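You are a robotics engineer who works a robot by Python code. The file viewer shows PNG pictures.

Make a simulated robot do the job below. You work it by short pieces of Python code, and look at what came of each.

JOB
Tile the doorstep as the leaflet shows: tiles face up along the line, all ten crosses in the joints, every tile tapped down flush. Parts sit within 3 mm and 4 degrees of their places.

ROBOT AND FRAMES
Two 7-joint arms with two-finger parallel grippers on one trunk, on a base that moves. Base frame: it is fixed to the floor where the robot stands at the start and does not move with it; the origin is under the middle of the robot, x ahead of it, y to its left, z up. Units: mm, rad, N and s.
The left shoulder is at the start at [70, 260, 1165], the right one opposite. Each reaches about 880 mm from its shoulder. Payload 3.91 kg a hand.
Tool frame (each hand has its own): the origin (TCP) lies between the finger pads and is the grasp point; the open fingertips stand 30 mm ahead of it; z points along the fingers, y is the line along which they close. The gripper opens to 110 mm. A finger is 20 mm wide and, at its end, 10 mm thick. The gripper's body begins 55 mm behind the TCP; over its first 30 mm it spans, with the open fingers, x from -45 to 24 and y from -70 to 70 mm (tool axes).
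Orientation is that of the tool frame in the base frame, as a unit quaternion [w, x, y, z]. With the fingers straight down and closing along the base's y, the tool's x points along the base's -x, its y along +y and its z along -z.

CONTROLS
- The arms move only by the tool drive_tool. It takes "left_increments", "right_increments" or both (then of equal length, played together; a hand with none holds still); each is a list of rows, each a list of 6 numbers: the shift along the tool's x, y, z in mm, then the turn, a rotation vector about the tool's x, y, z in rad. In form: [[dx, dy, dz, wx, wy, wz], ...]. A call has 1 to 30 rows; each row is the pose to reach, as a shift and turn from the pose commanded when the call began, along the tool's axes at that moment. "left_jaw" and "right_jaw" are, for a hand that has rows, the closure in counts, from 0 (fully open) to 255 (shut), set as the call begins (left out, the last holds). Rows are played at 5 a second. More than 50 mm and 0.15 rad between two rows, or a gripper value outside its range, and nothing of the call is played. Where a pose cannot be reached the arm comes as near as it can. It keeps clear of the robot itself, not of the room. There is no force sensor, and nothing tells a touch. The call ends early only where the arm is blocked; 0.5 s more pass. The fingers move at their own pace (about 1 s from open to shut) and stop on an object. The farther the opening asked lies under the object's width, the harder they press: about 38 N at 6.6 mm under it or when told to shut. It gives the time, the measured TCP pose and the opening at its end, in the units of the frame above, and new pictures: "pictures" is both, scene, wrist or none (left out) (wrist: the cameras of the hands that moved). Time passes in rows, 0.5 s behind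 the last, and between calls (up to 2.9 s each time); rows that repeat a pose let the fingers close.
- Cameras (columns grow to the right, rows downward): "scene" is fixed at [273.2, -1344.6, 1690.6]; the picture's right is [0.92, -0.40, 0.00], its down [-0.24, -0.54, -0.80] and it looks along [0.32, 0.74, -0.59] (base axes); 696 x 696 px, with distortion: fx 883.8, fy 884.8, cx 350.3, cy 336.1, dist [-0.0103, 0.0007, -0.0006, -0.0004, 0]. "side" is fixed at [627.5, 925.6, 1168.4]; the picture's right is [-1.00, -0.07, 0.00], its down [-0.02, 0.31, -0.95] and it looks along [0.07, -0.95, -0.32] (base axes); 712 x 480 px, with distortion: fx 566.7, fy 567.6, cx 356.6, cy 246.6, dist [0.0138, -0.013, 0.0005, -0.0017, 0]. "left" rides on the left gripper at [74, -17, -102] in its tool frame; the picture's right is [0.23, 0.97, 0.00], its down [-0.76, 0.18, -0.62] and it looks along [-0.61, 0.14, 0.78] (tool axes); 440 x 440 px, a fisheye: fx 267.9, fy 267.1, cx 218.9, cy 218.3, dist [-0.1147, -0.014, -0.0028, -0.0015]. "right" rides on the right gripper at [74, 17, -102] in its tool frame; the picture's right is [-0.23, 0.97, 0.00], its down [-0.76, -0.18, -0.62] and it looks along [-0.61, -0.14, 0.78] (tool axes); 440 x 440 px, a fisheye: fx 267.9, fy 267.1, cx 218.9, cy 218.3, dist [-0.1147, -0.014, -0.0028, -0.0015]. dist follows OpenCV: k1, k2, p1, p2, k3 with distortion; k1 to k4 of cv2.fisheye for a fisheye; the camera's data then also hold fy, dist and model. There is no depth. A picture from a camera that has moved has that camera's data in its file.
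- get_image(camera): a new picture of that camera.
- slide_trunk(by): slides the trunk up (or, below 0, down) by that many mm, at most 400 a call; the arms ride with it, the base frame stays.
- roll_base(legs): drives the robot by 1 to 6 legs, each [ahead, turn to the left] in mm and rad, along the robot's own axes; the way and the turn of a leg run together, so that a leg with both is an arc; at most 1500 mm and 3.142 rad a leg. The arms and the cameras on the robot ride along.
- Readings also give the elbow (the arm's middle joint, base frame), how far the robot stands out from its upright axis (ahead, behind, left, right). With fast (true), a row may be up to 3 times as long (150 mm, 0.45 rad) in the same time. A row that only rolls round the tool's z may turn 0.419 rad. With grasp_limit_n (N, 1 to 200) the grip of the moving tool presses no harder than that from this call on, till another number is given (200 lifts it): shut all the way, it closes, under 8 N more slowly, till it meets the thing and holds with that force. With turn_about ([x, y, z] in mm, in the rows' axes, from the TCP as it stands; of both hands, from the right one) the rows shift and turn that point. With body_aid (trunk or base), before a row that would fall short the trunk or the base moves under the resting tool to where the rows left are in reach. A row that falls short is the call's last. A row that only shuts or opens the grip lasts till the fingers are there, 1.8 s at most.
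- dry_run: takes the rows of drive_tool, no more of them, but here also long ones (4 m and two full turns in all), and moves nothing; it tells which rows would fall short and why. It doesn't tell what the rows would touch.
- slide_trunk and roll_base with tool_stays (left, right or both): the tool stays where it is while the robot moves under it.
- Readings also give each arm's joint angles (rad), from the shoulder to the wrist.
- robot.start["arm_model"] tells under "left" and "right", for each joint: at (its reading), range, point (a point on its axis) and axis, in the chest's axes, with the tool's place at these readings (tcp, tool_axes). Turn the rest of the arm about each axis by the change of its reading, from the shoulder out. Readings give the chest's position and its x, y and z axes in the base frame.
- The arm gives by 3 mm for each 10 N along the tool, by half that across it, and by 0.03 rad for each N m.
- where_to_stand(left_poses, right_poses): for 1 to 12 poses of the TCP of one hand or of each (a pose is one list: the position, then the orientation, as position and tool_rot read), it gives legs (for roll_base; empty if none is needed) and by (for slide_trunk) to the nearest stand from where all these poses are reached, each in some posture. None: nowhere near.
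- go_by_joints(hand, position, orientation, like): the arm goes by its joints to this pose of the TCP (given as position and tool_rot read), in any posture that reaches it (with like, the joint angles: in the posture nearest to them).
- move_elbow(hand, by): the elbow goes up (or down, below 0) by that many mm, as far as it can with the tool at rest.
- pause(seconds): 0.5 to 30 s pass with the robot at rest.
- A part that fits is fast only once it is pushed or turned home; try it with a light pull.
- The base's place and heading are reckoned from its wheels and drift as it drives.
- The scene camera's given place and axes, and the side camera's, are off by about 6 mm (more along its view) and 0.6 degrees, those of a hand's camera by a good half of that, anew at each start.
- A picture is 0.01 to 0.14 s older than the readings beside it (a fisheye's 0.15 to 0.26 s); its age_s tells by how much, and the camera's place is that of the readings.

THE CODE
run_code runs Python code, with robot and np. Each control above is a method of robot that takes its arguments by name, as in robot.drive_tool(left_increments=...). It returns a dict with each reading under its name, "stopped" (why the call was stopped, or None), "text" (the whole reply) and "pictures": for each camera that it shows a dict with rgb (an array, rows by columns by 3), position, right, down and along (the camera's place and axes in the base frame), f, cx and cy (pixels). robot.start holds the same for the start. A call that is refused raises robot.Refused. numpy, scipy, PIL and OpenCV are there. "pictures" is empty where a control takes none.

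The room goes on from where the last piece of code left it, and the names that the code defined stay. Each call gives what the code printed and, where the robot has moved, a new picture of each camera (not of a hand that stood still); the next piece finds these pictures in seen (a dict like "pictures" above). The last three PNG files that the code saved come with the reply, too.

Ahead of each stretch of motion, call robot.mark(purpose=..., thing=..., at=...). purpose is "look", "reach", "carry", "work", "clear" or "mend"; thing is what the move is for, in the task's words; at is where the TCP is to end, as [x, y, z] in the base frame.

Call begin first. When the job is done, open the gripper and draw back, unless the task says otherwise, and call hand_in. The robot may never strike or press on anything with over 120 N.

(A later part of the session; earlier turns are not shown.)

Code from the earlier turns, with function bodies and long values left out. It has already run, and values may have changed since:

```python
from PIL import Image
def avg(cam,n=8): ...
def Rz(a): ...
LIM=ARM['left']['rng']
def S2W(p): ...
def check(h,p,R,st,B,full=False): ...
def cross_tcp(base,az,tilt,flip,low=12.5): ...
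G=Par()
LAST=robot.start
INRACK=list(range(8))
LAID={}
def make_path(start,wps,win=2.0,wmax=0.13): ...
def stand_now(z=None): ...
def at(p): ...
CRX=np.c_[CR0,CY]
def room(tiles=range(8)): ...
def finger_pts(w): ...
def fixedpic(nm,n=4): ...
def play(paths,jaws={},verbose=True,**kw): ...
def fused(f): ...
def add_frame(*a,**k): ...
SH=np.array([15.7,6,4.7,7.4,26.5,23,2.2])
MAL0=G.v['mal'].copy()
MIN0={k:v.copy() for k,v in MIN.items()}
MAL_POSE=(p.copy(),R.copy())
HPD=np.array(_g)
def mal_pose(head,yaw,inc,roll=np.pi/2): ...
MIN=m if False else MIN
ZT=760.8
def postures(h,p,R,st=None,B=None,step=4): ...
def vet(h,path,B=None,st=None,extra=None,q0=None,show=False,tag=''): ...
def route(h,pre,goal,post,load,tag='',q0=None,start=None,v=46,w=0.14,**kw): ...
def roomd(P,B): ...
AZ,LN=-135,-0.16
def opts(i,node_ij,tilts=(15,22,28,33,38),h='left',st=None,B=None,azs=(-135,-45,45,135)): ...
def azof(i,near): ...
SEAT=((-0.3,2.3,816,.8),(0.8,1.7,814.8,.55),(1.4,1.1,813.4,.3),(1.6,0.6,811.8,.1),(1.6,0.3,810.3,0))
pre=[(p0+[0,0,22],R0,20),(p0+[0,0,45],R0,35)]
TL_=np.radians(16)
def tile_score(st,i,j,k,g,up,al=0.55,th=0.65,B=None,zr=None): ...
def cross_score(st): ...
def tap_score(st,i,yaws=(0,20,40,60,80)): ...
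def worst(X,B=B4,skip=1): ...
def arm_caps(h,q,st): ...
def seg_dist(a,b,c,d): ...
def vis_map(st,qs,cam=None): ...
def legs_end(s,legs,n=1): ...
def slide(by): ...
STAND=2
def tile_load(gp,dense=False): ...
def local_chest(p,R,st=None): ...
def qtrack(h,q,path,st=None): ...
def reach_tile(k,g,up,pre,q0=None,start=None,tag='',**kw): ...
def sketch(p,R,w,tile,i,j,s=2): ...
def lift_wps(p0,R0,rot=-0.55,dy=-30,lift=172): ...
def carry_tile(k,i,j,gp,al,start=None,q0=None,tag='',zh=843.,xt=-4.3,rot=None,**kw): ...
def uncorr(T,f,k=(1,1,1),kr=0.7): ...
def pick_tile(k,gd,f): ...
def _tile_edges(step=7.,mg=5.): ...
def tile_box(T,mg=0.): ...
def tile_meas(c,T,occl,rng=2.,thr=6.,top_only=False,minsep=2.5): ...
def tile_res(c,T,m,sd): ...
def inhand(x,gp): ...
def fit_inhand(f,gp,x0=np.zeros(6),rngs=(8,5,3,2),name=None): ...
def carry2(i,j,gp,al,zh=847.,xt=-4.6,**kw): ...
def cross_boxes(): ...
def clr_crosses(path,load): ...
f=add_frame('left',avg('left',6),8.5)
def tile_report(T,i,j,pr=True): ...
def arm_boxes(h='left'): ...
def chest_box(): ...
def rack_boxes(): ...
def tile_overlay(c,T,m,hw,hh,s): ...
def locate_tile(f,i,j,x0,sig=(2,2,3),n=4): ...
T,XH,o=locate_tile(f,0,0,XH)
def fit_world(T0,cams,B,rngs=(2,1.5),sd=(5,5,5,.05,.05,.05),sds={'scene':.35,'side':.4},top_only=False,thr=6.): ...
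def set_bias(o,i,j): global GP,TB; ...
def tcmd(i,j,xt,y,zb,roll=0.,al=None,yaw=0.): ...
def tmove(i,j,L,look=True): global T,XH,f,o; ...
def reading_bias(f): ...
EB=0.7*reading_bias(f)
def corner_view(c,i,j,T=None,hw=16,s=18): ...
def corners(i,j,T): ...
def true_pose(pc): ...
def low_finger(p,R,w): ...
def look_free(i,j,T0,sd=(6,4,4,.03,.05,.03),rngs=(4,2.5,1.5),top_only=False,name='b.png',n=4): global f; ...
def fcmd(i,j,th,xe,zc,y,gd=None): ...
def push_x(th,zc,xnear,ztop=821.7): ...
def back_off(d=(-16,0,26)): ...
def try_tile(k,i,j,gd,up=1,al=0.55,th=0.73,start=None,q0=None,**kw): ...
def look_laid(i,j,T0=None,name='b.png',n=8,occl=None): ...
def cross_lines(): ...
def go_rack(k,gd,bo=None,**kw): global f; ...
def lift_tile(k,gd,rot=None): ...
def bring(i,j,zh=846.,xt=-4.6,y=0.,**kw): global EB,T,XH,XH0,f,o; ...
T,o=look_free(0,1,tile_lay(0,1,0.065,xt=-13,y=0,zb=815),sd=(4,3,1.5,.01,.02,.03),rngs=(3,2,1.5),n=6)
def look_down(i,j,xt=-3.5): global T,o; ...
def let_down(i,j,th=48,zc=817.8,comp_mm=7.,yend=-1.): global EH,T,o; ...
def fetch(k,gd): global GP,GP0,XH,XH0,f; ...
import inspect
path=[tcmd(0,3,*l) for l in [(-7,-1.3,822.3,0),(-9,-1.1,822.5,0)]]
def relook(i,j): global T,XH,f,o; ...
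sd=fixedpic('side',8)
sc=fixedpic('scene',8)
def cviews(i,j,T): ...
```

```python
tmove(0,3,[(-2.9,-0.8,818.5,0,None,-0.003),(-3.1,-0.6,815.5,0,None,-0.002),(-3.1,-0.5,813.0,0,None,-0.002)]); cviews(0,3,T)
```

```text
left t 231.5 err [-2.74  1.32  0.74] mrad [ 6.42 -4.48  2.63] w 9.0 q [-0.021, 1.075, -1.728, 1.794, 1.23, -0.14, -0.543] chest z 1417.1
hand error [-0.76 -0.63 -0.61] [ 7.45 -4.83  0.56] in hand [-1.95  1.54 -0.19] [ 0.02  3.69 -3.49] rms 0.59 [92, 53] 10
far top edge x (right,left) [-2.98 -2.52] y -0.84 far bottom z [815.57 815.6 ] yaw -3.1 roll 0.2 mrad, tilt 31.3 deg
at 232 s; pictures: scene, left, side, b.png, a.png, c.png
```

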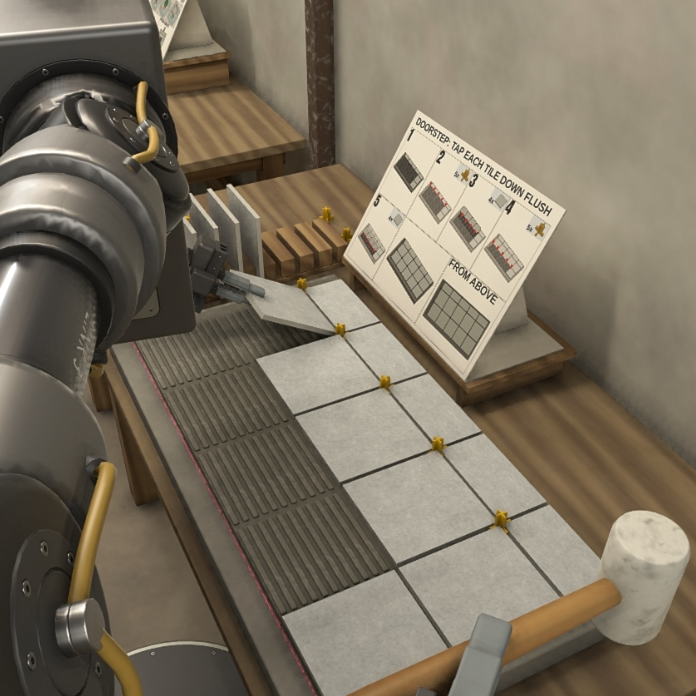

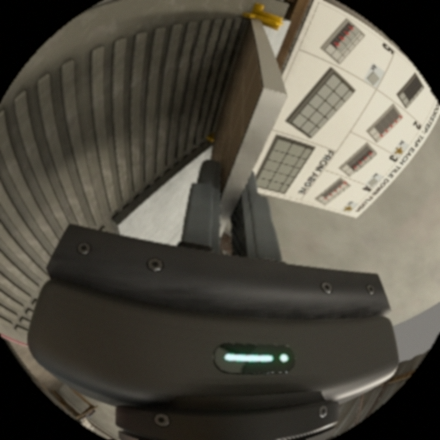

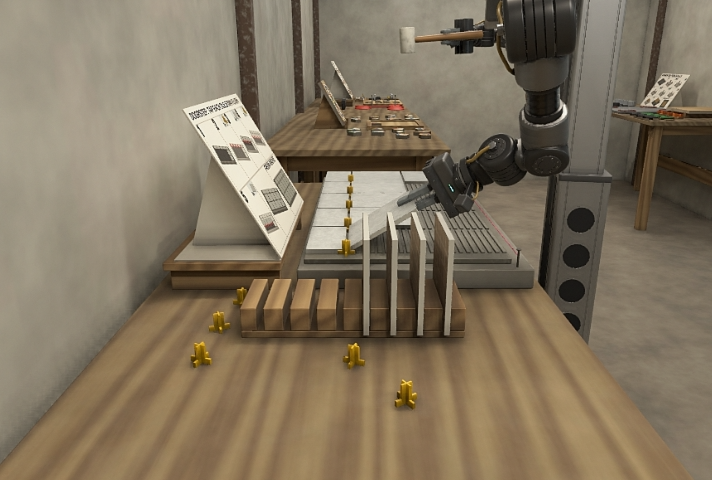

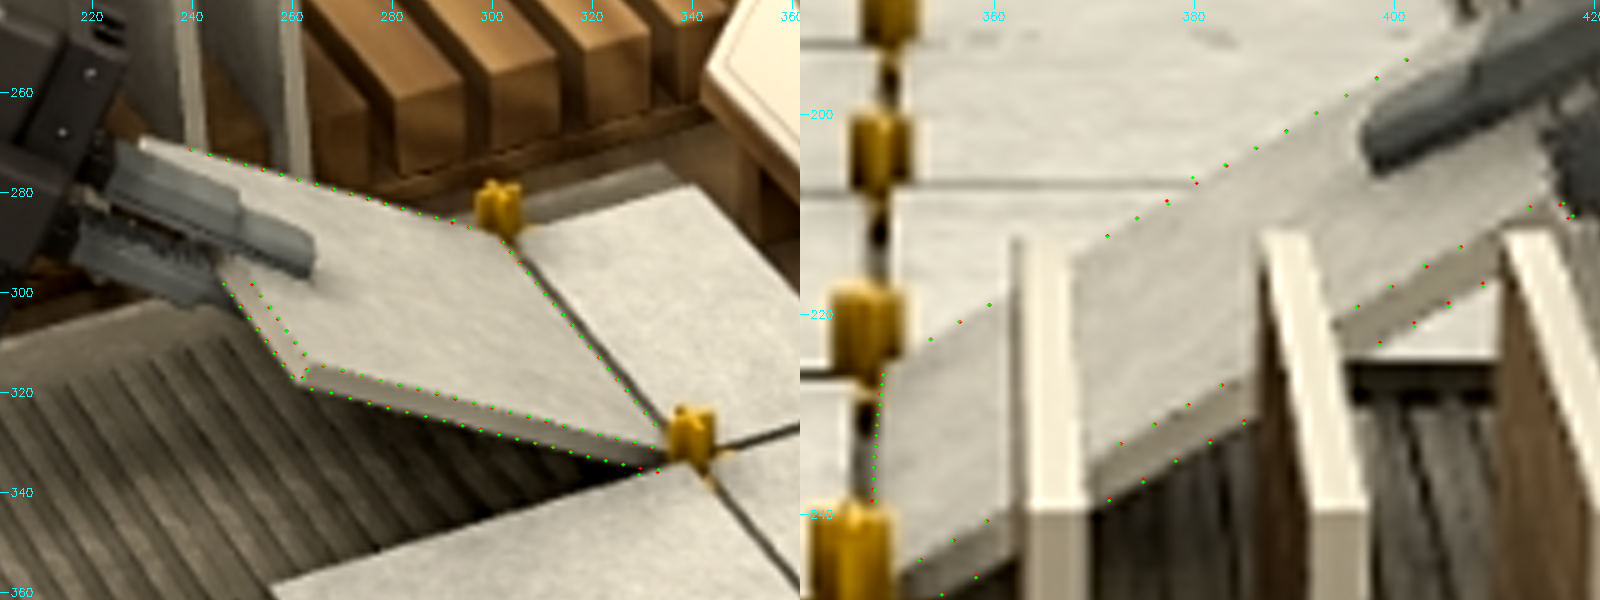

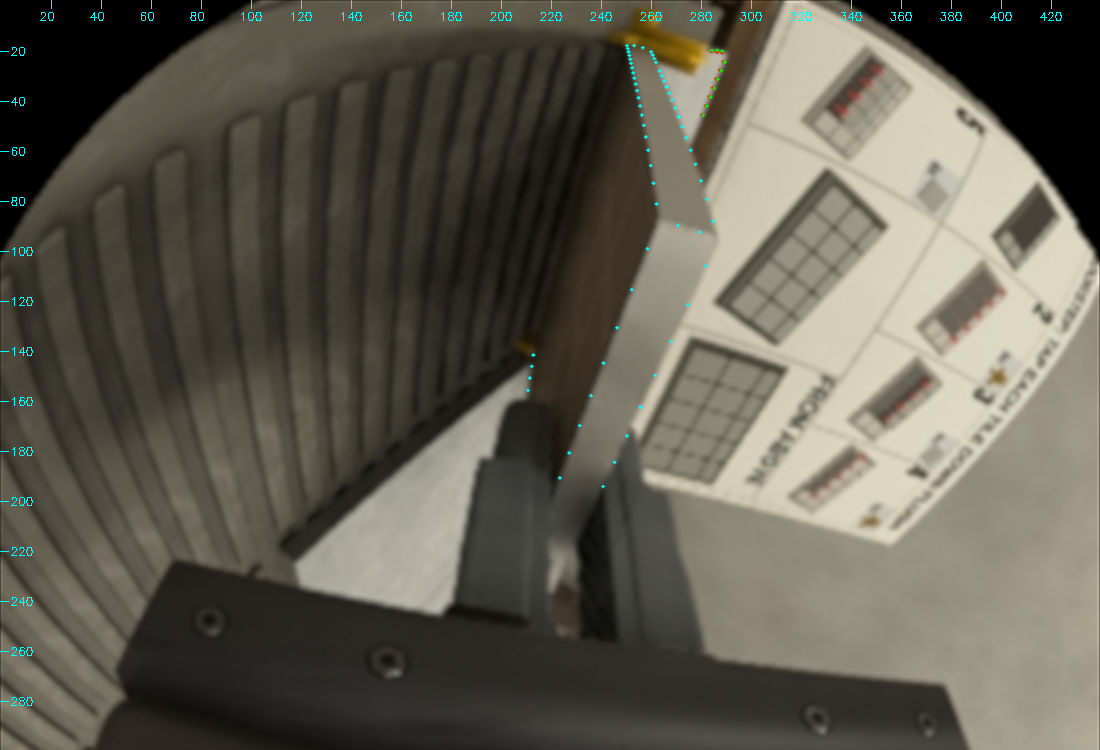

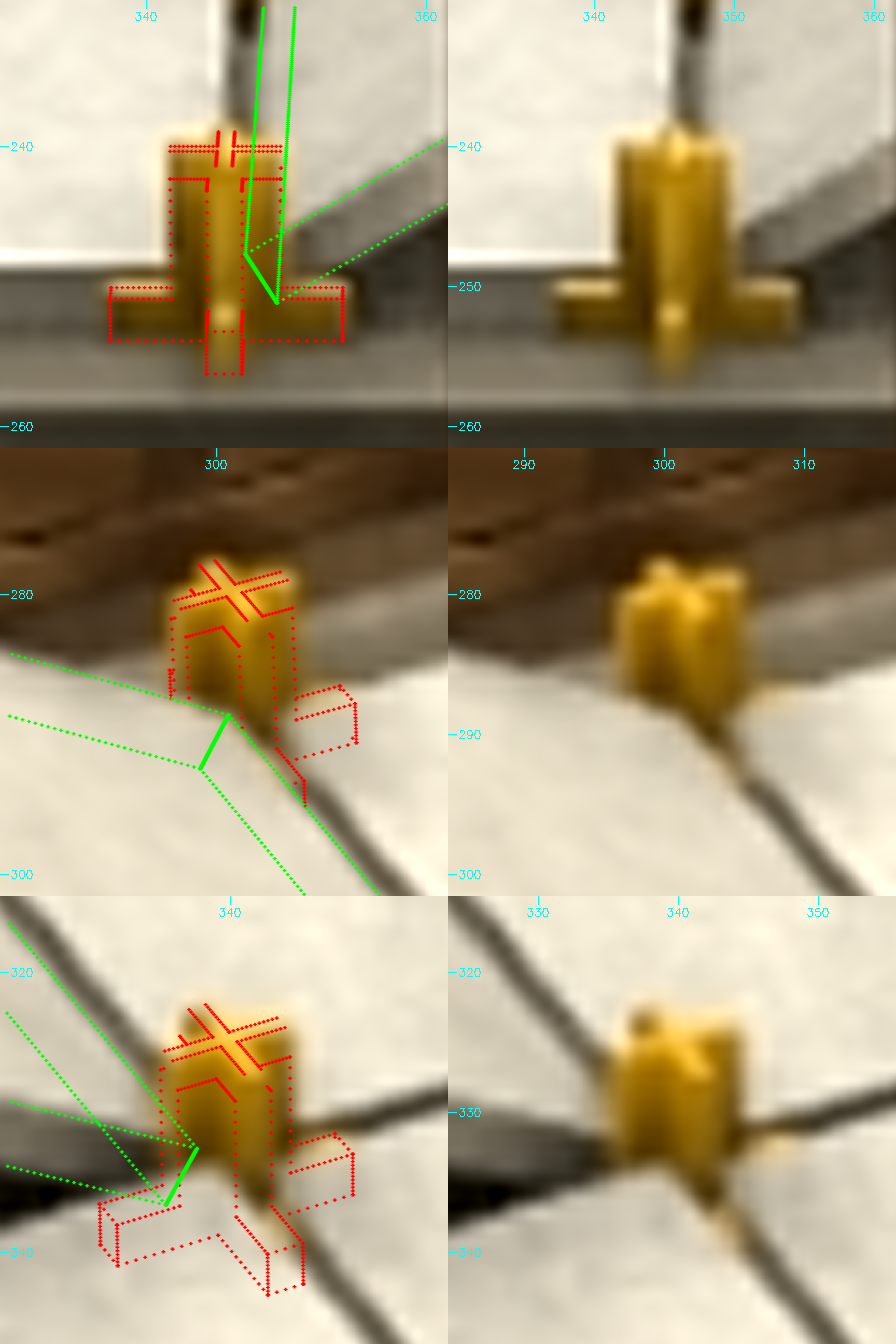

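```python
EH=np.array([-0.5,-0.6,-1.3,.003,.002,.002]); let_down(0,3)
```

```text
after opening: lowest 819.9 corner -126.92236488261105 2.115046205065255 to -160.80890835383042
left 14 rows: joint margin 0.25@0, chest 170@5, arm-room 115@5, hand-room 40@7, load-room -2@10, miss 0.0 mm 0.000 rad end q [ 0.1   1.19 -1.75  1.94  0.9  -0.32 -0.38] max dq 0.14
dry: every row is in reach
left t 235.7 err [-1.34  1.19 -0.75] mrad [ 4.41 -1.5   0.21] w 109.7 q [0.079, 1.19, -1.73, 1.937, 0.897, -0.314, -0.38] chest z 1417.6
rms 0.35 [58, 31]
far top edge x (right,left) [-3.5 -3.4] y -0.35 far bottom z [814.2  814.14] yaw -0.6 roll -0.4 mrad, tilt -0.1 deg
local [ 0.4  -0.19 -0.98] [ 2.26 -5.62 -1.37] sd [0.8  0.57 0.55] rms 0.79 n 95
(np.float64(817.8140046667298), array([-159.54,  542.64,  824.56]))
at 236 s; pictures: scene, left, side, b.png
```

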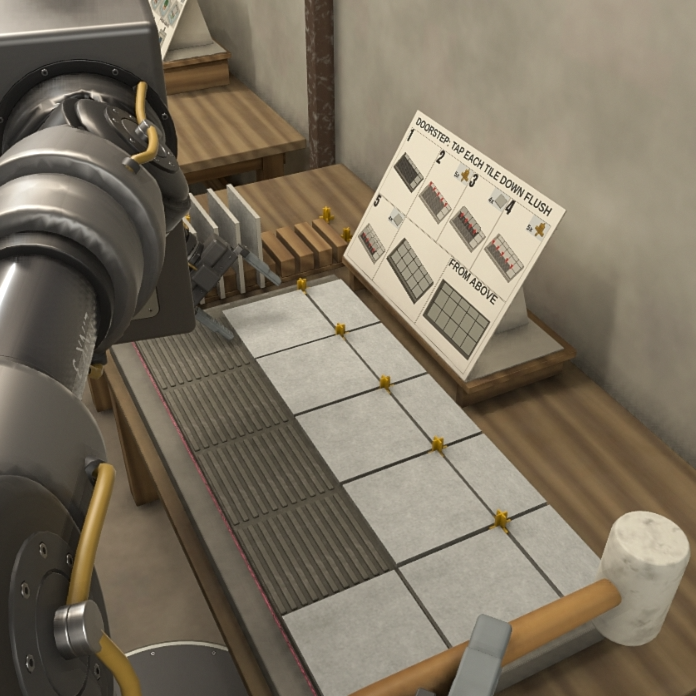

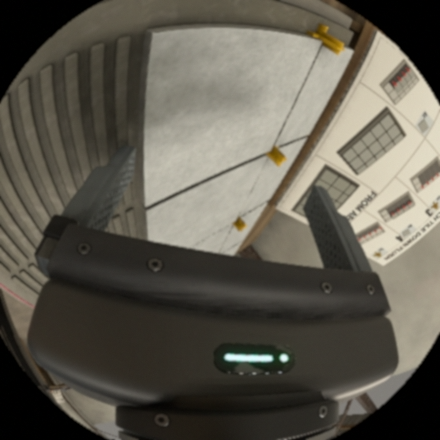

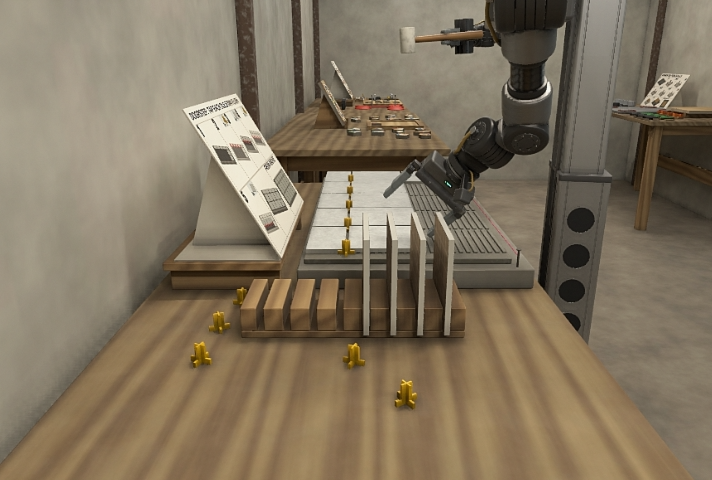

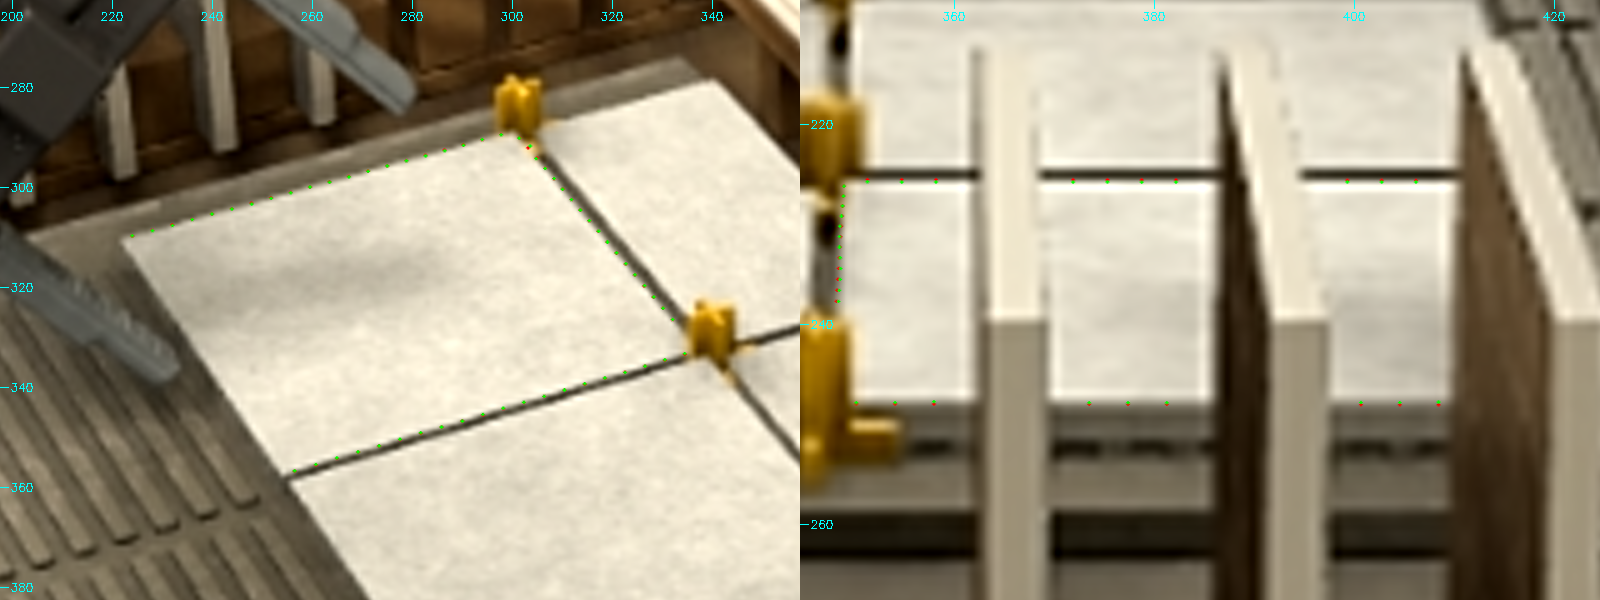

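```python
LAID[0,3]=T
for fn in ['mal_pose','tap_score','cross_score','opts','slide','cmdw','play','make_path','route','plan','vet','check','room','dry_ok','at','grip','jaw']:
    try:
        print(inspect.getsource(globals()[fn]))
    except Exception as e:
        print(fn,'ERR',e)
print('MIN',MIN,'MIN0',MIN0,'MAL0',MAL0,'MAL_POSE',MAL_POSE)
```

```text
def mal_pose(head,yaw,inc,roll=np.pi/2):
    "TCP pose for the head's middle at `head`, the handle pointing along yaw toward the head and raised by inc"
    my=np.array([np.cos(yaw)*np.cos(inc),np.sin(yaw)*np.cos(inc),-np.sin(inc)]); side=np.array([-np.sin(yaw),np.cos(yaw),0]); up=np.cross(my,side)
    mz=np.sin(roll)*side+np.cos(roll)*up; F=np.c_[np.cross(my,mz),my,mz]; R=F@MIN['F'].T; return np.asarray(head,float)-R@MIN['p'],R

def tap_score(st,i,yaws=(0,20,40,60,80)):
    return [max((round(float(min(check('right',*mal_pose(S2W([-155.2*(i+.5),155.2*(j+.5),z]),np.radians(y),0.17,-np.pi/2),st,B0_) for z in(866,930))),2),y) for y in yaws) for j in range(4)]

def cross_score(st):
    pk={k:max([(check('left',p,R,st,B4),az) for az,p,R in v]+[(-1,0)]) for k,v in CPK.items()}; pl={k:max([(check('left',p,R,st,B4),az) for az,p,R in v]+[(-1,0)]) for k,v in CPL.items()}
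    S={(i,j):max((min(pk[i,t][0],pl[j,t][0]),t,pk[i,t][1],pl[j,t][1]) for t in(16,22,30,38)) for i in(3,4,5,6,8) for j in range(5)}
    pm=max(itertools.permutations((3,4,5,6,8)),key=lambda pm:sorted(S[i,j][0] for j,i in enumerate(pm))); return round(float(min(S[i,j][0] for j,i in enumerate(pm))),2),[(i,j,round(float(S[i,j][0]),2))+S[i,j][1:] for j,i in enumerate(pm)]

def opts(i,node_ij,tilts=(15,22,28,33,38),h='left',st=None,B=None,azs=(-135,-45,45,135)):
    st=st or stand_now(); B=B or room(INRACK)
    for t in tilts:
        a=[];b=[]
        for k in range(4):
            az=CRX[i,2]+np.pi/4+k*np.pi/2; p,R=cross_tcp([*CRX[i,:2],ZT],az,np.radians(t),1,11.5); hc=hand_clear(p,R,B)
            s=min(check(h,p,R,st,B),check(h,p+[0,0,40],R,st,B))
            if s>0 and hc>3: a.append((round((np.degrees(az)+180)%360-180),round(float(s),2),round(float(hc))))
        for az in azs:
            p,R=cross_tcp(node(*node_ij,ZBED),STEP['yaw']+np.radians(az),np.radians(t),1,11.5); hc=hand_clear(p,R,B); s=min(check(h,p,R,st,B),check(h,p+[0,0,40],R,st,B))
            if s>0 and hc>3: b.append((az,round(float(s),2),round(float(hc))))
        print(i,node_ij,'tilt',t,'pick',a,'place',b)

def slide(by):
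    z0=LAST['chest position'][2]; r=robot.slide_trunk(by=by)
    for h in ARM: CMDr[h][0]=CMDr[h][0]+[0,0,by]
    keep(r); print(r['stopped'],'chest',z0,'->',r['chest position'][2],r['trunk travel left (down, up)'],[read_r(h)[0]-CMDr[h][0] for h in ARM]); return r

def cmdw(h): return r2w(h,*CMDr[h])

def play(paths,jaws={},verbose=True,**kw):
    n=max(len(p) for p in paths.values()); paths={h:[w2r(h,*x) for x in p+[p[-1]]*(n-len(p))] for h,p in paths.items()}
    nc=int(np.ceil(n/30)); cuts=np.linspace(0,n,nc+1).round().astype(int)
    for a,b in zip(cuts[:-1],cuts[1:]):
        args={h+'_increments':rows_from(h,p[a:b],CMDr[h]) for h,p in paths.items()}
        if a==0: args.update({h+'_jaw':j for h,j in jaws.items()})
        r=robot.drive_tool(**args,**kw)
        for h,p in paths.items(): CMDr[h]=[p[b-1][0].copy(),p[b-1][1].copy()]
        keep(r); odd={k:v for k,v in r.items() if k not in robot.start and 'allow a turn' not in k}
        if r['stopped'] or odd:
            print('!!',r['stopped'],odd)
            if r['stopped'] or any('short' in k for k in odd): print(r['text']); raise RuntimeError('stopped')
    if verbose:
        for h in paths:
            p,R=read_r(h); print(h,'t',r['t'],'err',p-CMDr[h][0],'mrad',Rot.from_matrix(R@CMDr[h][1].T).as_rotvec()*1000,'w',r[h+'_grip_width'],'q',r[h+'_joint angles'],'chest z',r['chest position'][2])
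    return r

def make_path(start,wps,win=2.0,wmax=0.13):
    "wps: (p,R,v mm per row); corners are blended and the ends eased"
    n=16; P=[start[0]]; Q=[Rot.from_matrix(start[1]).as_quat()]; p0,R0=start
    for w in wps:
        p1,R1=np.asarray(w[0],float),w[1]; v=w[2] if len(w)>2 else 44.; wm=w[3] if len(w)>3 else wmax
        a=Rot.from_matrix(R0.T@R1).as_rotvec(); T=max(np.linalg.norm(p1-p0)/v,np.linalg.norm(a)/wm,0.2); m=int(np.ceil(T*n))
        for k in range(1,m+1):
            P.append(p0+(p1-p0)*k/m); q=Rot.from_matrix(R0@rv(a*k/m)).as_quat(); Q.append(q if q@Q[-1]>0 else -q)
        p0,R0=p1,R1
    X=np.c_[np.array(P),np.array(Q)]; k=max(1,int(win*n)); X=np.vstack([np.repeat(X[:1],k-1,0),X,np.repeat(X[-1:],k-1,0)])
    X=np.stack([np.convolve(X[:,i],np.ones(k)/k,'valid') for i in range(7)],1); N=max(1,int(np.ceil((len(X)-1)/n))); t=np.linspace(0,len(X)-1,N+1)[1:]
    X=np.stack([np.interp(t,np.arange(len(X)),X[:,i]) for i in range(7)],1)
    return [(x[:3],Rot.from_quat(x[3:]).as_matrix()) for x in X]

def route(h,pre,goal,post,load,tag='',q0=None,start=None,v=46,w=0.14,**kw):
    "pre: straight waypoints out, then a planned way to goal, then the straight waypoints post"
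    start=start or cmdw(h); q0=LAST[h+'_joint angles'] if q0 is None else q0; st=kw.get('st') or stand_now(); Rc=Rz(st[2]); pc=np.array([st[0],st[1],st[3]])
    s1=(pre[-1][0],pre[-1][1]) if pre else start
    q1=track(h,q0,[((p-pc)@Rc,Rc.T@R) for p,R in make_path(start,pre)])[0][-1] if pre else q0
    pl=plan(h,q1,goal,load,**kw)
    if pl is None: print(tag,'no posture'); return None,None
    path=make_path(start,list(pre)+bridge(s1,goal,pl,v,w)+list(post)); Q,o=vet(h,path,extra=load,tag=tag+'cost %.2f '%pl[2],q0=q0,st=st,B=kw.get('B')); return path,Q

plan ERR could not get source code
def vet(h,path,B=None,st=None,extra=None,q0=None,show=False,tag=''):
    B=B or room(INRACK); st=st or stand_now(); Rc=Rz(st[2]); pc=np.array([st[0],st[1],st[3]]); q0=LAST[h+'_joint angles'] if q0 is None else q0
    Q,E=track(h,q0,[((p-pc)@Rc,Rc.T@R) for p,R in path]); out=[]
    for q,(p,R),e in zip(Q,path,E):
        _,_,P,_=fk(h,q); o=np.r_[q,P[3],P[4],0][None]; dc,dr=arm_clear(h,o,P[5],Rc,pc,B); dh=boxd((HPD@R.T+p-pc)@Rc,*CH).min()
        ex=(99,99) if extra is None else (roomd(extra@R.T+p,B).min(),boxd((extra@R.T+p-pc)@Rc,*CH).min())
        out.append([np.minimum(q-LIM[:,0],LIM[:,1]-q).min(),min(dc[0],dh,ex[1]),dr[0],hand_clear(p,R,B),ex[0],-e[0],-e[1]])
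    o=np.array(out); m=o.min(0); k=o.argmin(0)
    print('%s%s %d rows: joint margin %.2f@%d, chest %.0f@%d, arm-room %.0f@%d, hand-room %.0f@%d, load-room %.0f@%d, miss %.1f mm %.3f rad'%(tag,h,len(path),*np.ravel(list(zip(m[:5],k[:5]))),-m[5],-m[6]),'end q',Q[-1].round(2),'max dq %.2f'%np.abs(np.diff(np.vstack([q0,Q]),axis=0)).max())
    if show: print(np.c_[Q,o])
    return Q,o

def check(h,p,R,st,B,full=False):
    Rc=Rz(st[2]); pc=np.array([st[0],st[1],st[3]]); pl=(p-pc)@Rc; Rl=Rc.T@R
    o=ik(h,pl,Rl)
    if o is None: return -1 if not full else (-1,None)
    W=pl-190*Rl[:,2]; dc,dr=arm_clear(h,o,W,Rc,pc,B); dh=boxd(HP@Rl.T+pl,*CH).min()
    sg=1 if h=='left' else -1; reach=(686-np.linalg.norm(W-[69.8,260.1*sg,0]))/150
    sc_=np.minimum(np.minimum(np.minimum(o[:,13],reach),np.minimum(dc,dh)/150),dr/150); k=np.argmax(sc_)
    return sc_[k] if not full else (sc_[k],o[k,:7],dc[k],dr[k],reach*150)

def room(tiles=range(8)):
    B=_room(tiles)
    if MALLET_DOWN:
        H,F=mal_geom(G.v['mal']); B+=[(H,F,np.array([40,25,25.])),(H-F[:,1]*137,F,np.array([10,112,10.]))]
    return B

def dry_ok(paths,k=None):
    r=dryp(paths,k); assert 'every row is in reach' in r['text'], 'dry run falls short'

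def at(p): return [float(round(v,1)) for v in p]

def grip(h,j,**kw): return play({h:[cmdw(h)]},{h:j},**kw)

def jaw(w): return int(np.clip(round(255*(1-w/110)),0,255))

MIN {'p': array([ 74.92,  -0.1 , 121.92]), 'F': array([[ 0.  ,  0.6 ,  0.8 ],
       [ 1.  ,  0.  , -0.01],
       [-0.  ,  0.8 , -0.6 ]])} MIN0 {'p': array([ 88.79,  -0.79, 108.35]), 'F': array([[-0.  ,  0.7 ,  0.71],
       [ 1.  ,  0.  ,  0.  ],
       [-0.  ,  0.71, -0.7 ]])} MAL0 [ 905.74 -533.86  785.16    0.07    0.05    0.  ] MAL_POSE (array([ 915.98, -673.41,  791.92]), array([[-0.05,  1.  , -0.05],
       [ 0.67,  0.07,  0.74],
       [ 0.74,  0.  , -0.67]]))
at 236 s; pictures: none, as the robot has not moved
```

```python
import types
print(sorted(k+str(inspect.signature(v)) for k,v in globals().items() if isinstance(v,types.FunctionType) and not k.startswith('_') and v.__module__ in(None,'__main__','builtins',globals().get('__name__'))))
print({k:v for k,v in LAST.items() if k not in('pictures','text')})
```

```text
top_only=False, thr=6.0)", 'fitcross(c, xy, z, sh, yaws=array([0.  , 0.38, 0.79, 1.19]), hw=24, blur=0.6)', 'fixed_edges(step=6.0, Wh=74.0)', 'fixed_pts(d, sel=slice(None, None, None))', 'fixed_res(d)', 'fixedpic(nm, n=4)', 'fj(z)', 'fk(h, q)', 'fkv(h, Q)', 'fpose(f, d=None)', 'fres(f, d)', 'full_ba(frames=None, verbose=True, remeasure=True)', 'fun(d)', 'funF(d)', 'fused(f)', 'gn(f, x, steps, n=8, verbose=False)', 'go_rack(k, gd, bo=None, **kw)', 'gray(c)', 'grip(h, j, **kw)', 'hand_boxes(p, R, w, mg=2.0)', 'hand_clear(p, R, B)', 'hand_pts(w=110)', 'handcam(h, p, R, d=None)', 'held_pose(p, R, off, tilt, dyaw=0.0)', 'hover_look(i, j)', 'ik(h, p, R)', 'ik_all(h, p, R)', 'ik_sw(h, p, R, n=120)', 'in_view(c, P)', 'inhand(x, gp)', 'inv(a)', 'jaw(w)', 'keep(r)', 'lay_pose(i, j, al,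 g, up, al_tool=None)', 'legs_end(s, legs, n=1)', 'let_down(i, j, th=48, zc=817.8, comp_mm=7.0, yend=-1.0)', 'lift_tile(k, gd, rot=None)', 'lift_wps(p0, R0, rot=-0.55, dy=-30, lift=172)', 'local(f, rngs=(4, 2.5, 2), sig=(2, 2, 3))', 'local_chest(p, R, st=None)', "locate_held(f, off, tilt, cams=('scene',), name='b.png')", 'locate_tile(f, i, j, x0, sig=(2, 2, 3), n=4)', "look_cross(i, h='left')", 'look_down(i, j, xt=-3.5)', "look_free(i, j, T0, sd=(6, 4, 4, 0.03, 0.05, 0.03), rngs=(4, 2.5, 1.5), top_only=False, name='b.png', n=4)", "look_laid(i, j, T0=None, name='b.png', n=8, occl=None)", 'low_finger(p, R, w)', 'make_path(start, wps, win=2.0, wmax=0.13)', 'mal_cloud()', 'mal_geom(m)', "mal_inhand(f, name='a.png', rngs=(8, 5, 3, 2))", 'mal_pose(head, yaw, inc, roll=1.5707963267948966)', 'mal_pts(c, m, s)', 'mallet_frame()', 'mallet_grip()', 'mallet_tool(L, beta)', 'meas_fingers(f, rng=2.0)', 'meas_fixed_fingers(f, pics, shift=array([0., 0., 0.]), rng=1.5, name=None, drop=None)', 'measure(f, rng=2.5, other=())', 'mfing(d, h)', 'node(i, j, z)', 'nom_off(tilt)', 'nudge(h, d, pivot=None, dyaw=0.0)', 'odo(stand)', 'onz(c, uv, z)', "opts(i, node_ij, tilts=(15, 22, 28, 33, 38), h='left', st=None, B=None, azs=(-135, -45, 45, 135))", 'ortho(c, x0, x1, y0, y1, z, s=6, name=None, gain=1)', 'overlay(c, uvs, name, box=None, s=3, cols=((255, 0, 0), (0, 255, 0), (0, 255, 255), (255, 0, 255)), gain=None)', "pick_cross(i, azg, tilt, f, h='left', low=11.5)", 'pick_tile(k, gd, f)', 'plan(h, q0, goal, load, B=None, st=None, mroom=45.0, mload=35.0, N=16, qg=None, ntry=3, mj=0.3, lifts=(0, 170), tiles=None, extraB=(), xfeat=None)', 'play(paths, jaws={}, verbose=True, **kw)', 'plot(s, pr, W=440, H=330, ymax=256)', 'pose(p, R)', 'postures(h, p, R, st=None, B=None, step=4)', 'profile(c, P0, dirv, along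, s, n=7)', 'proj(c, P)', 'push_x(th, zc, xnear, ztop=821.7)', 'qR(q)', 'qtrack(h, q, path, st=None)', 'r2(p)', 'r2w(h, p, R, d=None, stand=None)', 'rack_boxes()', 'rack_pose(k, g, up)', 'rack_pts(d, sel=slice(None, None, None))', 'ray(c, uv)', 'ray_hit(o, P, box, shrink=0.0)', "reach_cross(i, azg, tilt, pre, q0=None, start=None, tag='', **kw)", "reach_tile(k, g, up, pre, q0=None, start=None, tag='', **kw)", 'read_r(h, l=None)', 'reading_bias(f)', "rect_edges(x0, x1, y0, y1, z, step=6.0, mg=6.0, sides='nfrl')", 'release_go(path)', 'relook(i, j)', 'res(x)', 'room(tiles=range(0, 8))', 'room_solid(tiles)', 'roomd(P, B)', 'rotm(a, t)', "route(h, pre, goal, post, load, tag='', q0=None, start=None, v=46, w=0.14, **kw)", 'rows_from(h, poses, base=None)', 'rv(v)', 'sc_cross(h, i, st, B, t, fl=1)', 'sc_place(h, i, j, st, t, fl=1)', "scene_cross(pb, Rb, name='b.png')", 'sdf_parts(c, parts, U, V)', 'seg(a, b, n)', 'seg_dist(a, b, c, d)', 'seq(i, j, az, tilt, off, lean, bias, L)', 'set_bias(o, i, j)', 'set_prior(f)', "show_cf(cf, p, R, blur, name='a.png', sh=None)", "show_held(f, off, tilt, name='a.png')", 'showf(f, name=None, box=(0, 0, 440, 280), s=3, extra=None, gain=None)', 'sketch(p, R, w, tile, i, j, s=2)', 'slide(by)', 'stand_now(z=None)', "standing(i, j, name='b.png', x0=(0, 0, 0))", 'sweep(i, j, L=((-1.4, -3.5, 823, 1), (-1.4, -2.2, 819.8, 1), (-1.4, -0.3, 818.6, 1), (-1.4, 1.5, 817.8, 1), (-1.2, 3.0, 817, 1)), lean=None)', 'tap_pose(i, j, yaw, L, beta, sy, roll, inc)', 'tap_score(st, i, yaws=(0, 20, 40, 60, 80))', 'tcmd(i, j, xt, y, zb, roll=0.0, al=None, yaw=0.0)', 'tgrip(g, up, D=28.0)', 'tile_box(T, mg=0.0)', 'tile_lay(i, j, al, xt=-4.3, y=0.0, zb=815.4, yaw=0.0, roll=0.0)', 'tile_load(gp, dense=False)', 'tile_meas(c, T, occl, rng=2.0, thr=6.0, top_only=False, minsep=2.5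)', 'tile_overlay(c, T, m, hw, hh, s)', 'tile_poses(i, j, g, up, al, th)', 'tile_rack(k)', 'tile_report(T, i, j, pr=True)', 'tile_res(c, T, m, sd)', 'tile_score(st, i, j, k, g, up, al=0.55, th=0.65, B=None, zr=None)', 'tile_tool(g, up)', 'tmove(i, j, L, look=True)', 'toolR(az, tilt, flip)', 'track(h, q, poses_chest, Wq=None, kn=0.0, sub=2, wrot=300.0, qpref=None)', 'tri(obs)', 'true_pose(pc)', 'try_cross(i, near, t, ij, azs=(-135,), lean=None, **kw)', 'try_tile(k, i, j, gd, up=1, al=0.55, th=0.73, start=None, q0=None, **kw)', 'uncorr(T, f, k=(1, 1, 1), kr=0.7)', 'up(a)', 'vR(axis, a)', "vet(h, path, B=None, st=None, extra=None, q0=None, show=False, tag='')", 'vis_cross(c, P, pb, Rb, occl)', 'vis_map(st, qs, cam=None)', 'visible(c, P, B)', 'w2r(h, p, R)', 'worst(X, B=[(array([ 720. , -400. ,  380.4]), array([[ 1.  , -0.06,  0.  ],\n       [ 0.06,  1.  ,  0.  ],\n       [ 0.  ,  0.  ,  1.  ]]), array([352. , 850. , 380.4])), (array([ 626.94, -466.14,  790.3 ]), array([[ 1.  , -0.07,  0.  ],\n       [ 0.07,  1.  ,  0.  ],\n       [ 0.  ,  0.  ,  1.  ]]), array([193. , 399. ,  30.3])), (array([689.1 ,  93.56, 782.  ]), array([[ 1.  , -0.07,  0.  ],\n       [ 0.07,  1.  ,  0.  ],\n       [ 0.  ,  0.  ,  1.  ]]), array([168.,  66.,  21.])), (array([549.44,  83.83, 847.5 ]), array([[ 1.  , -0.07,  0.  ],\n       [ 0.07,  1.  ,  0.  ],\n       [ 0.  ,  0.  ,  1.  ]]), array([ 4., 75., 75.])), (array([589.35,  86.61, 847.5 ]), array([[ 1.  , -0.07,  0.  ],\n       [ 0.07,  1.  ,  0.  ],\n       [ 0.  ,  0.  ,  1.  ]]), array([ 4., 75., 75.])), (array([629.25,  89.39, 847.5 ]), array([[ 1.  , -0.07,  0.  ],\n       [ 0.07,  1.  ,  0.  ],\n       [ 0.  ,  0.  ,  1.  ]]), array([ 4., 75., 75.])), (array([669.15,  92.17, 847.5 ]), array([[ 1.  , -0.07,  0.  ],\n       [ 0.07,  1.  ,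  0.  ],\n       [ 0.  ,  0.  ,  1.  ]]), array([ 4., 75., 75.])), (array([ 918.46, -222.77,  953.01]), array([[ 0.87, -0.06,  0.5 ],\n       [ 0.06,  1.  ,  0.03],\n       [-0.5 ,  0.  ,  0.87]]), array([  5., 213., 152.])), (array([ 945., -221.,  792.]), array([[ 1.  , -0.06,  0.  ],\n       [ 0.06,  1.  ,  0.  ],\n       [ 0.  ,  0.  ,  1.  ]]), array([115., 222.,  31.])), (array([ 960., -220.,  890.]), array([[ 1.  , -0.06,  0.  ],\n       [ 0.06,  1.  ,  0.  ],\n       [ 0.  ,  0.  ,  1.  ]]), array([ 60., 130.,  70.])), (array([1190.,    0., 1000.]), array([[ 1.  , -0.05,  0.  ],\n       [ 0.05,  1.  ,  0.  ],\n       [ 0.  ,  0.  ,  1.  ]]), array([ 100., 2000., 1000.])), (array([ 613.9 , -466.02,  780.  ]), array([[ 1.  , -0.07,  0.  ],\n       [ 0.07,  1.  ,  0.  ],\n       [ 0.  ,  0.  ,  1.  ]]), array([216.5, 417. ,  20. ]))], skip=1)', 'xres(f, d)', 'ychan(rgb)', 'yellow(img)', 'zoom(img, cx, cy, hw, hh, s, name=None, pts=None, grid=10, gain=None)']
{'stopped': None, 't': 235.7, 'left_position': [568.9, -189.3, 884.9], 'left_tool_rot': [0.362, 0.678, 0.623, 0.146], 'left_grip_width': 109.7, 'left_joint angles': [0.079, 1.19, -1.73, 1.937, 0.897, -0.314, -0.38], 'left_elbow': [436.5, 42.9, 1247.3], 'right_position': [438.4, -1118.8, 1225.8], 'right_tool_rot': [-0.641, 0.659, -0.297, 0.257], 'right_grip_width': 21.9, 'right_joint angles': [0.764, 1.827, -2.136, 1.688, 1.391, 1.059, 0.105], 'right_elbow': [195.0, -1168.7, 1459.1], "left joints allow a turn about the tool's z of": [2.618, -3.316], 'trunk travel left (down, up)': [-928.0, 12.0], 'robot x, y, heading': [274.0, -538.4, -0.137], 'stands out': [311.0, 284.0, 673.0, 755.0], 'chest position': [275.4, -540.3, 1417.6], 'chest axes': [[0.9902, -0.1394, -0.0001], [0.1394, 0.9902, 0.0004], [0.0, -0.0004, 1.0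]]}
at 236 s; pictures: none, as the robot has not moved
```

```python
print(SEAT,pre if 'pre' in globals() else None)
for z in(1150,1180,1210,1240,1270):
    st=stand_now(z); print(z,cross_score(st),tap_score(st,0,(30,40,50,60,70,80)))
```

```text
((-0.3, 2.3, 816, 0.8), (0.8, 1.7, 814.8, 0.55), (1.4, 1.1, 813.4, 0.3), (1.6, 0.6, 811.8, 0.1), (1.6, 0.3, 810.3, 0)) [(array([ 735.88, -228.95,  874.85]), array([[-0.57, -0.75, -0.33],
       [-0.65,  0.66, -0.38],
       [ 0.5 ,  0.  , -0.87]]), 20), (array([ 735.88, -228.95,  897.85]), array([[-0.57, -0.75, -0.33],
       [-0.65,  0.66, -0.38],
       [ 0.5 ,  0.  , -0.87]]), 35)]
1150 (0.11, [(8, 0, 0.33, 30, -41, -135), (4, 1, 0.17, 16, -154, -135), (3, 2, 0.11, 38, -7, -135), (5, 3, 0.15, 38, 28, -135), (6, 4, 0.13, 38, -20, 135)]) [(0.52, 70), (0.3, 80), (0.3, 80), (0.3, 80)]
1180 (0.16, [(8, 0, 0.33, 30, -41, -135), (4, 1, 0.2, 16, -154, -135), (3, 2, 0.16, 38, -7, -135), (5, 3, 0.2, 38, 28, -135), (6, 4, 0.18, 38, -20, 135)]) [(0.52, 70), (0.3, 80), (0.3, 80), (0.3, 80)]
1210 (0.14, [(4, 0, 0.14, 16, -154, -135), (3, 1, 0.36, 16, 83, -135), (6, 2, 0.22, 38, -20, -135), (5, 3, 0.25, 38, 28, -135), (8, 4, 0.17, 30, -41, 135)]) [(0.52, 70), (0.3, 80), (0.3, 80), (0.3, 70)]
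1240 (0.07, [(8, 0, 0.33, 30, -41, -135), (3, 1, 0.38, 16, 83, -135), (4, 2, 0.07, 16, -154, -135), (5, 3, 0.17, 38, 28, -135), (6, 4, 0.16, 38, -20, -45)]) [(0.52, 70), (0.3, 80), (0.3, 80), (0.27, 70)]
1270 (-0.01, [(8, 0, 0.3, 30, -41, -135), (3, 1, 0.32, 22, 83, -135), (4, 2, -0.01, 16, -154, -135), (5, 3, 0.08, 38, 28, -135), (6, 4, 0.07, 38, -20, -45)]) [(0.52, 70), (0.3, 80), (0.3, 80), (0.23, 70)]
at 236 s; pictures: none, as the robot has not moved
```

```python
for inc in(0.12,0.17,0.22):
    p,R=mal_pose(S2W([-77.6,77.6*3,822.4+40*np.cos(inc)+25*np.sin(inc)]),np.radians(75),inc,-np.pi/2); P=HPD@R.T+p; print(inc,'lowest hand z %.1f'%P[:,2].min(),HPD[P[:,2].argmin()],'crosses %.0f'%roomd(P,cross_boxes()).min(),'finger',(finger_pts(22)@R.T+p)[:,2].min())
```

```text
0.12 lowest hand z 830.5 [ 24.  55. -55.] crosses 10 finger 852.1491767991874
0.17 lowest hand z 840.4 [ 24.  55. -55.] crosses 20 finger 859.981911718006
0.22 lowest hand z 850.2 [ 24.  55. -55.] crosses 30 finger 867.7207114298112
at 236 s; pictures: none, as the robot has not moved
```

```python
st=stand_now(1200)
for i,j in zip((8,3,4,5,6),range(5)): opts(i,(1,j),tilts=(15,22,30,38),st=st)
print(SH)
print(CRX, AZ,LN,TL_)
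```

```text
8 (1, 0) tilt 15 pick [] place [(-135, 0.16, 77)]
8 (1, 0) tilt 22 pick [] place [(-135, 0.24, 70)]
8 (1, 0) tilt 30 pick [(-41, 0.5, 12)] place [(-135, 0.33, 60), (-45, 0.03, 60)]
8 (1, 0) tilt 38 pick [(-41, 0.47, 16)] place [(-135, 0.41, 49), (-45, 0.13, 49)]
3 (1, 1) tilt 15 pick [(83, 0.46, 81), (173, 0.04, 86), (-7, 0.19, 86)] place [(-135, 0.28, 77), (-45, 0.12, 77), (45, 0.02, 77)]
3 (1, 1) tilt 22 pick [(83, 0.32, 68), (-7, 0.19, 78)] place [(-135, 0.28, 70), (-45, 0.04, 70), (135, 0.02, 70)]
3 (1, 1) tilt 30 pick [(83, 0.13, 52), (-7, 0.17, 68)] place [(-135, 0.3, 60), (-45, 0.0, 60), (135, 0.11, 60)]
3 (1, 1) tilt 38 pick [(-7, 0.14, 58)] place [(-135, 0.34, 49), (135, 0.09, 49)]
4 (1, 2) tilt 15 pick [(-154, 0.18, 12)] place []
4 (1, 2) tilt 22 pick [(-154, 0.03, 10), (-64, 0.14, 7)] place [(-135, 0.0, 70)]
4 (1, 2) tilt 30 pick [(-64, 0.01, 26)] place [(-135, 0.06, 60), (135, 0.01, 60)]
4 (1, 2) tilt 38 pick [] place [(-135, 0.12, 49), (135, 0.1, 49)]
5 (1, 3) tilt 15 pick [] place []
5 (1, 3) tilt 22 pick [(28, 0.05, 39)] place []
5 (1, 3) tilt 30 pick [(28, 0.18, 29)] place [(-135, 0.08, 60), (135, 0.04, 60)]
5 (1, 3) tilt 38 pick [(28, 0.28, 18)] place [(-135, 0.17, 49), (135, 0.13, 49)]
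6 (1, 4) tilt 15 pick [(70, 0.3, 43), (-20, 0.17, 43)] place [(-45, 0.0, 32), (135, 0.01, 61)]
6 (1, 4) tilt 22 pick [(70, 0.23, 36), (-20, 0.22, 36)] place [(-45, 0.03, 23), (135, 0.04, 69)]
6 (1, 4) tilt 30 pick [(70, 0.1, 26), (-20, 0.25, 26)] place [(-135, 0.02, 16), (-45, 0.07, 16), (135, 0.09, 60)]
6 (1, 4) tilt 38 pick [(-20, 0.27, 16)] place [(-135, 0.11, 11), (-45, 0.13, 16), (135, 0.14, 49)]
[15.7  6.   4.7  7.4 26.5 23.   2.2]
[[ 965.32  382.21    0.34]
 [ 844.72  392.95   -0.09]
 [ 735.05  362.18    0.4 ]
 [ 605.3   319.      0.66]
 [ 677.5   228.     -0.34]
 [ 892.    237.5    -0.3 ]
 [ 896.    137.8     0.44]
 [ 994.96  116.01    0.27]
 [ 885.45   41.13    0.08]
 [1000.65 -557.9    -0.25]] -135 -0.16 0.2792526803190927
at 236 s; pictures: none, as the robot has not moved
```

```python
for z in(1260,1300,1340):
    st=stand_now(z); print('z',z)
    for i,j in zip((5,8,3),(2,3,4)): opts(i,(1,j),tilts=(15,22,31),st=st)
print(LIM.T, {k:G.v[k] for k in G.v if k.startswith('st')})
st=stand_now(1200)
for j in range(4):
  for y in(50,65,80):
    p,R=mal_pose(S2W([-77.6,155.2*(j+.5),866]),np.radians(y),0.17,-np.pi/2); s=check('right',p,R,st,room(INRACK),True); print(j,y,np.round(s[0],2),s[1],np.round(s[2:]) if len(s)>2 else '')
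```

```text
z 1260
5 (1, 2) tilt 15 pick [] place [(-135, 0.07, 77), (45, 0.02, 77)]
5 (1, 2) tilt 22 pick [] place [(-135, 0.11, 70), (45, 0.03, 70), (135, 0.01, 70)]
5 (1, 2) tilt 31 pick [(28, 0.03, 28)] place [(-135, 0.18, 59), (135, 0.1, 59)]
8 (1, 3) tilt 15 pick [] place [(-135, 0.02, 77)]
8 (1, 3) tilt 22 pick [] place [(-135, 0.09, 70), (135, 0.07, 70)]
8 (1, 3) tilt 31 pick [(-41, 0.33, 14)] place [(-135, 0.2, 59), (135, 0.17, 59)]
3 (1, 4) tilt 15 pick [(83, 0.3, 81), (-7, 0.04, 86)] place [(-45, 0.1, 32), (135, 0.11, 61)]
3 (1, 4) tilt 22 pick [(83, 0.32, 68), (-7, 0.04, 78)] place [(-135, 0.01, 23), (-45, 0.13, 23), (135, 0.14, 69)]
3 (1, 4) tilt 31 pick [(83, 0.11, 50), (-7, 0.01, 67)] place [(-135, 0.11, 17), (-45, 0.19, 16), (135, 0.2, 59)]
z 1300
5 (1, 2) tilt 15 pick [] place [(-135, 0.16, 77), (-45, 0.01, 77), (45, 0.12, 77), (135, 0.02, 77)]
5 (1, 2) tilt 22 pick [] place [(-135, 0.2, 70), (45, 0.05, 70), (135, 0.08, 70)]
5 (1, 2) tilt 31 pick [] place [(-135, 0.28, 59), (135, 0.16, 59)]
8 (1, 3) tilt 15 pick [] place [(-135, 0.11, 77), (135, 0.1, 77)]
8 (1, 3) tilt 22 pick [] place [(-135, 0.19, 70), (135, 0.17, 70)]
8 (1, 3) tilt 31 pick [(-41, 0.2, 14)] place [(-135, 0.23, 59), (-45, 0.0, 59), (135, 0.23, 59)]
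3 (1, 4) tilt 15 pick [(83, 0.18, 81)] place [(-135, 0.01, 32), (-45, 0.19, 32), (45, 0.05, 61), (135, 0.19, 61)]
3 (1, 4) tilt 22 pick [(83, 0.3, 68)] place [(-135, 0.08, 23), (-45, 0.22, 23), (45, 0.02, 70), (135, 0.23, 69)]
3 (1, 4) tilt 31 pick [(83, 0.11, 50)] place [(-135, 0.16, 17), (-45, 0.28, 16), (45, 0.0, 59), (135, 0.21, 59)]
z 1340
5 (1, 2) tilt 15 pick [] place [(-135, 0.26, 77), (-45, 0.12, 77), (45, 0.15, 77), (135, 0.11, 77)]
5 (1, 2) tilt 22 pick [] place [(-135, 0.31, 70), (-45, 0.1, 70), (45, 0.08, 70), (135, 0.16, 70)]
5 (1, 2) tilt 31 pick [] place [(-135, 0.39, 59), (-45, 0.1, 59), (135, 0.23, 59)]
8 (1, 3) tilt 15 pick [] place [(-135, 0.22, 77), (-45, 0.08, 77), (45, 0.06, 77), (135, 0.21, 77)]
8 (1, 3) tilt 22 pick [] place [(-135, 0.23, 70), (-45, 0.08, 70), (45, 0.07, 70), (135, 0.25, 70)]
8 (1, 3) tilt 31 pick [(-41, 0.06, 14)] place [(-135, 0.21, 59), (-45, 0.12, 59), (45, 0.08, 59), (135, 0.23, 59)]
3 (1, 4) tilt 15 pick [(83, 0.05, 81)] place [(-135, 0.1, 32), (-45, 0.29, 32), (45, 0.15, 61), (135, 0.3, 61)]
3 (1, 4) tilt 22 pick [(83, 0.16, 68)] place [(-135, 0.15, 23), (-45, 0.31, 23), (45, 0.13, 70), (135, 0.27, 69)]
3 (1, 4) tilt 31 pick [(83, 0.11, 50)] place [(-135, 0.23, 17), (-45, 0.38, 16), (45, 0.12, 59), (135, 0.21, 59)]
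[[-1.15 -0.4  -2.57  0.03 -1.47 -2.01 -3.  ]
 [ 2.97  2.57  2.57  2.51  1.47  2.01  3.  ]] {'step': array([ 758.87, -703.73,    0.07,  820.55]), 'st0': array([-0.8 , -0.38,  0.01]), 'st1': array([ 316.3 , -345.92,   -0.13]), 'st2': array([ 292.23, -525.62,   -0.13])}
0 50 0.44 [ 1.13  1.12 -2.05  2.06  0.07  0.62 -0.73] [175.  65. 275.]
0 65 0.51 [ 1.24  1.   -2.02  1.83 -0.15  0.94 -0.76] [166.  77. 216.]
0 80 0.5 [ 1.34  0.79 -2.03  1.56 -0.44  1.24 -0.96] [149.  75. 156.]
1 50 0.3 [ 1.17  0.7  -2.25  2.18  0.36  0.15 -0.7 ] [138.  44. 308.]
1 65 0.3 [ 1.3   0.65 -2.24  1.97  0.22  0.52 -0.58] [136.  44. 250.]
1 80 0.3 [ 1.37  0.52 -2.23  1.71  0.15  0.9  -0.52] [124.  44. 185.]
2 50 0.29 [ 0.94  0.34 -1.96  2.08  0.22 -0.17 -0.7 ] [ 89.  43. 279.]
2 65 0.3 [ 1.27  0.24 -2.24  1.89  0.36  0.22 -0.45] [ 92.  44. 231.]
2 80 0.3 [ 1.33  0.17 -2.22  1.63  0.29  0.65 -0.35] [ 87.  44. 168.]
3 50 0.23 [ 1.04 -0.15 -2.14  1.76  0.44 -0.32 -0.49] [ 34.  38. 200.]
3 65 0.3 [ 1.13 -0.1  -2.06  1.62  0.22  0.1  -0.38] [ 47.  44. 165.]
3 80 0.28 [ 1.1  -0.12 -1.84  1.34 -0.15  0.57 -0.49] [ 43.  44. 108.]
at 236 s; pictures: none, as the robot has not moved
```

```python
DZ=218.
bo=back_off((-8,0,30))
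pg,Rg=cross_tcp([*CRX[6,:2],ZT],azof(6,-20),np.radians(24),1,11.5)
stl=stand_now(LAST['chest position'][2]-DZ)
postures('left',pg+[0,0,32],Rg,st=stl,step=6)
qb=qtrack('left',LAST['left_joint angles'],bo)[0][-1]; print(qb)
pl,Ql=route('left',[],(pg+[-90,0,260+DZ],Rg),[],finger_pts(110),start=bo[-1],q0=qb,extraB=cross_lines())
print(Ql[::3].round(2))
p2=make_path(pl[-1],[(pg+[0,0,62+DZ],Rg),(pg+[0,0,DZ],Rg,20)]); vet('left',[(p-[0,0,DZ],R) for p,R in p2],st=stl,q0=Ql[-1],extra=finger_pts(42))
```

```text
[ 0.74  0.84  0.79  0.49 -1.17 -1.23  3.  ] elbow [ 604.   -4. 1041.] mg 0.00 chest 161 room 47
[ 0.73  0.62  1.12  0.81 -0.73 -1.59  2.46] elbow [628. -61. 993.] mg 0.41 chest 139 room 13
[ 0.74  0.55  1.09  0.93 -0.29 -1.64  2.07] elbow [638. -84. 983.] mg 0.36 chest 130 room 16
[ 0.76  0.53  1.    0.94  0.15 -1.65  1.71] elbow [646. -92. 985.] mg 0.36 chest 128 room 27
[ 0.81  0.55  0.92  0.86  0.58 -1.62  1.33] elbow [ 658.  -89. 1002.] mg 0.39 chest 131 room 45
[ 0.97  0.6   0.93  0.64  1.02 -1.45  0.87] elbow [ 678.  -76. 1047.] mg 0.44 chest 140 room 82
[ 1.11  1.14 -1.2   0.58 -1.09  0.25 -2.37] elbow [ 605.   31. 1128.] mg 0.37 chest 177 room 122
[ 1.46  1.2  -2.05  0.84 -0.66  0.51 -1.88] elbow [ 594.   44. 1168.] mg 0.51 chest 182 room 122
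[ 1.44  0.85  2.38  0.49  1.17  0.15 -0.14] elbow [ 658.   -9. 1147.] mg 0.18 chest 165 room 122
[ 0.06  1.25 -1.74  2.05  0.93 -0.33 -0.44]
cost 0.25 left 17 rows: joint margin 0.38@16, chest 171@16, arm-room 128@2, hand-room 46@1, load-room 32@0, miss 0.0 mm 0.000 rad end q [-0.19  2.19 -0.61  1.46 -0.24  0.69 -1.41] max dq 0.15
[[ 0.07  1.27 -1.74  2.04  0.93 -0.31 -0.45]
 [ 0.16  1.47 -1.71  1.98  0.83 -0.08 -0.59]
 [ 0.26  1.68 -1.61  1.9   0.63  0.16 -0.75]
 [ 0.31  1.84 -1.37  1.8   0.31  0.37 -0.96]
 [ 0.16  1.97 -0.96  1.66 -0.07  0.55 -1.22]
 [-0.16  2.16 -0.62  1.48 -0.24  0.68 -1.4 ]]
left 11 rows: joint margin 0.01@6, chest 172@0, arm-room 90@6, hand-room 34@10, load-room 11@9, miss 65.1 mm 0.123 rad end q [-1.14  2.06 -0.08  1.21  0.11  0.4  -1.23] max dq 0.30
at 236 s; pictures: none, as the robot has not moved
```

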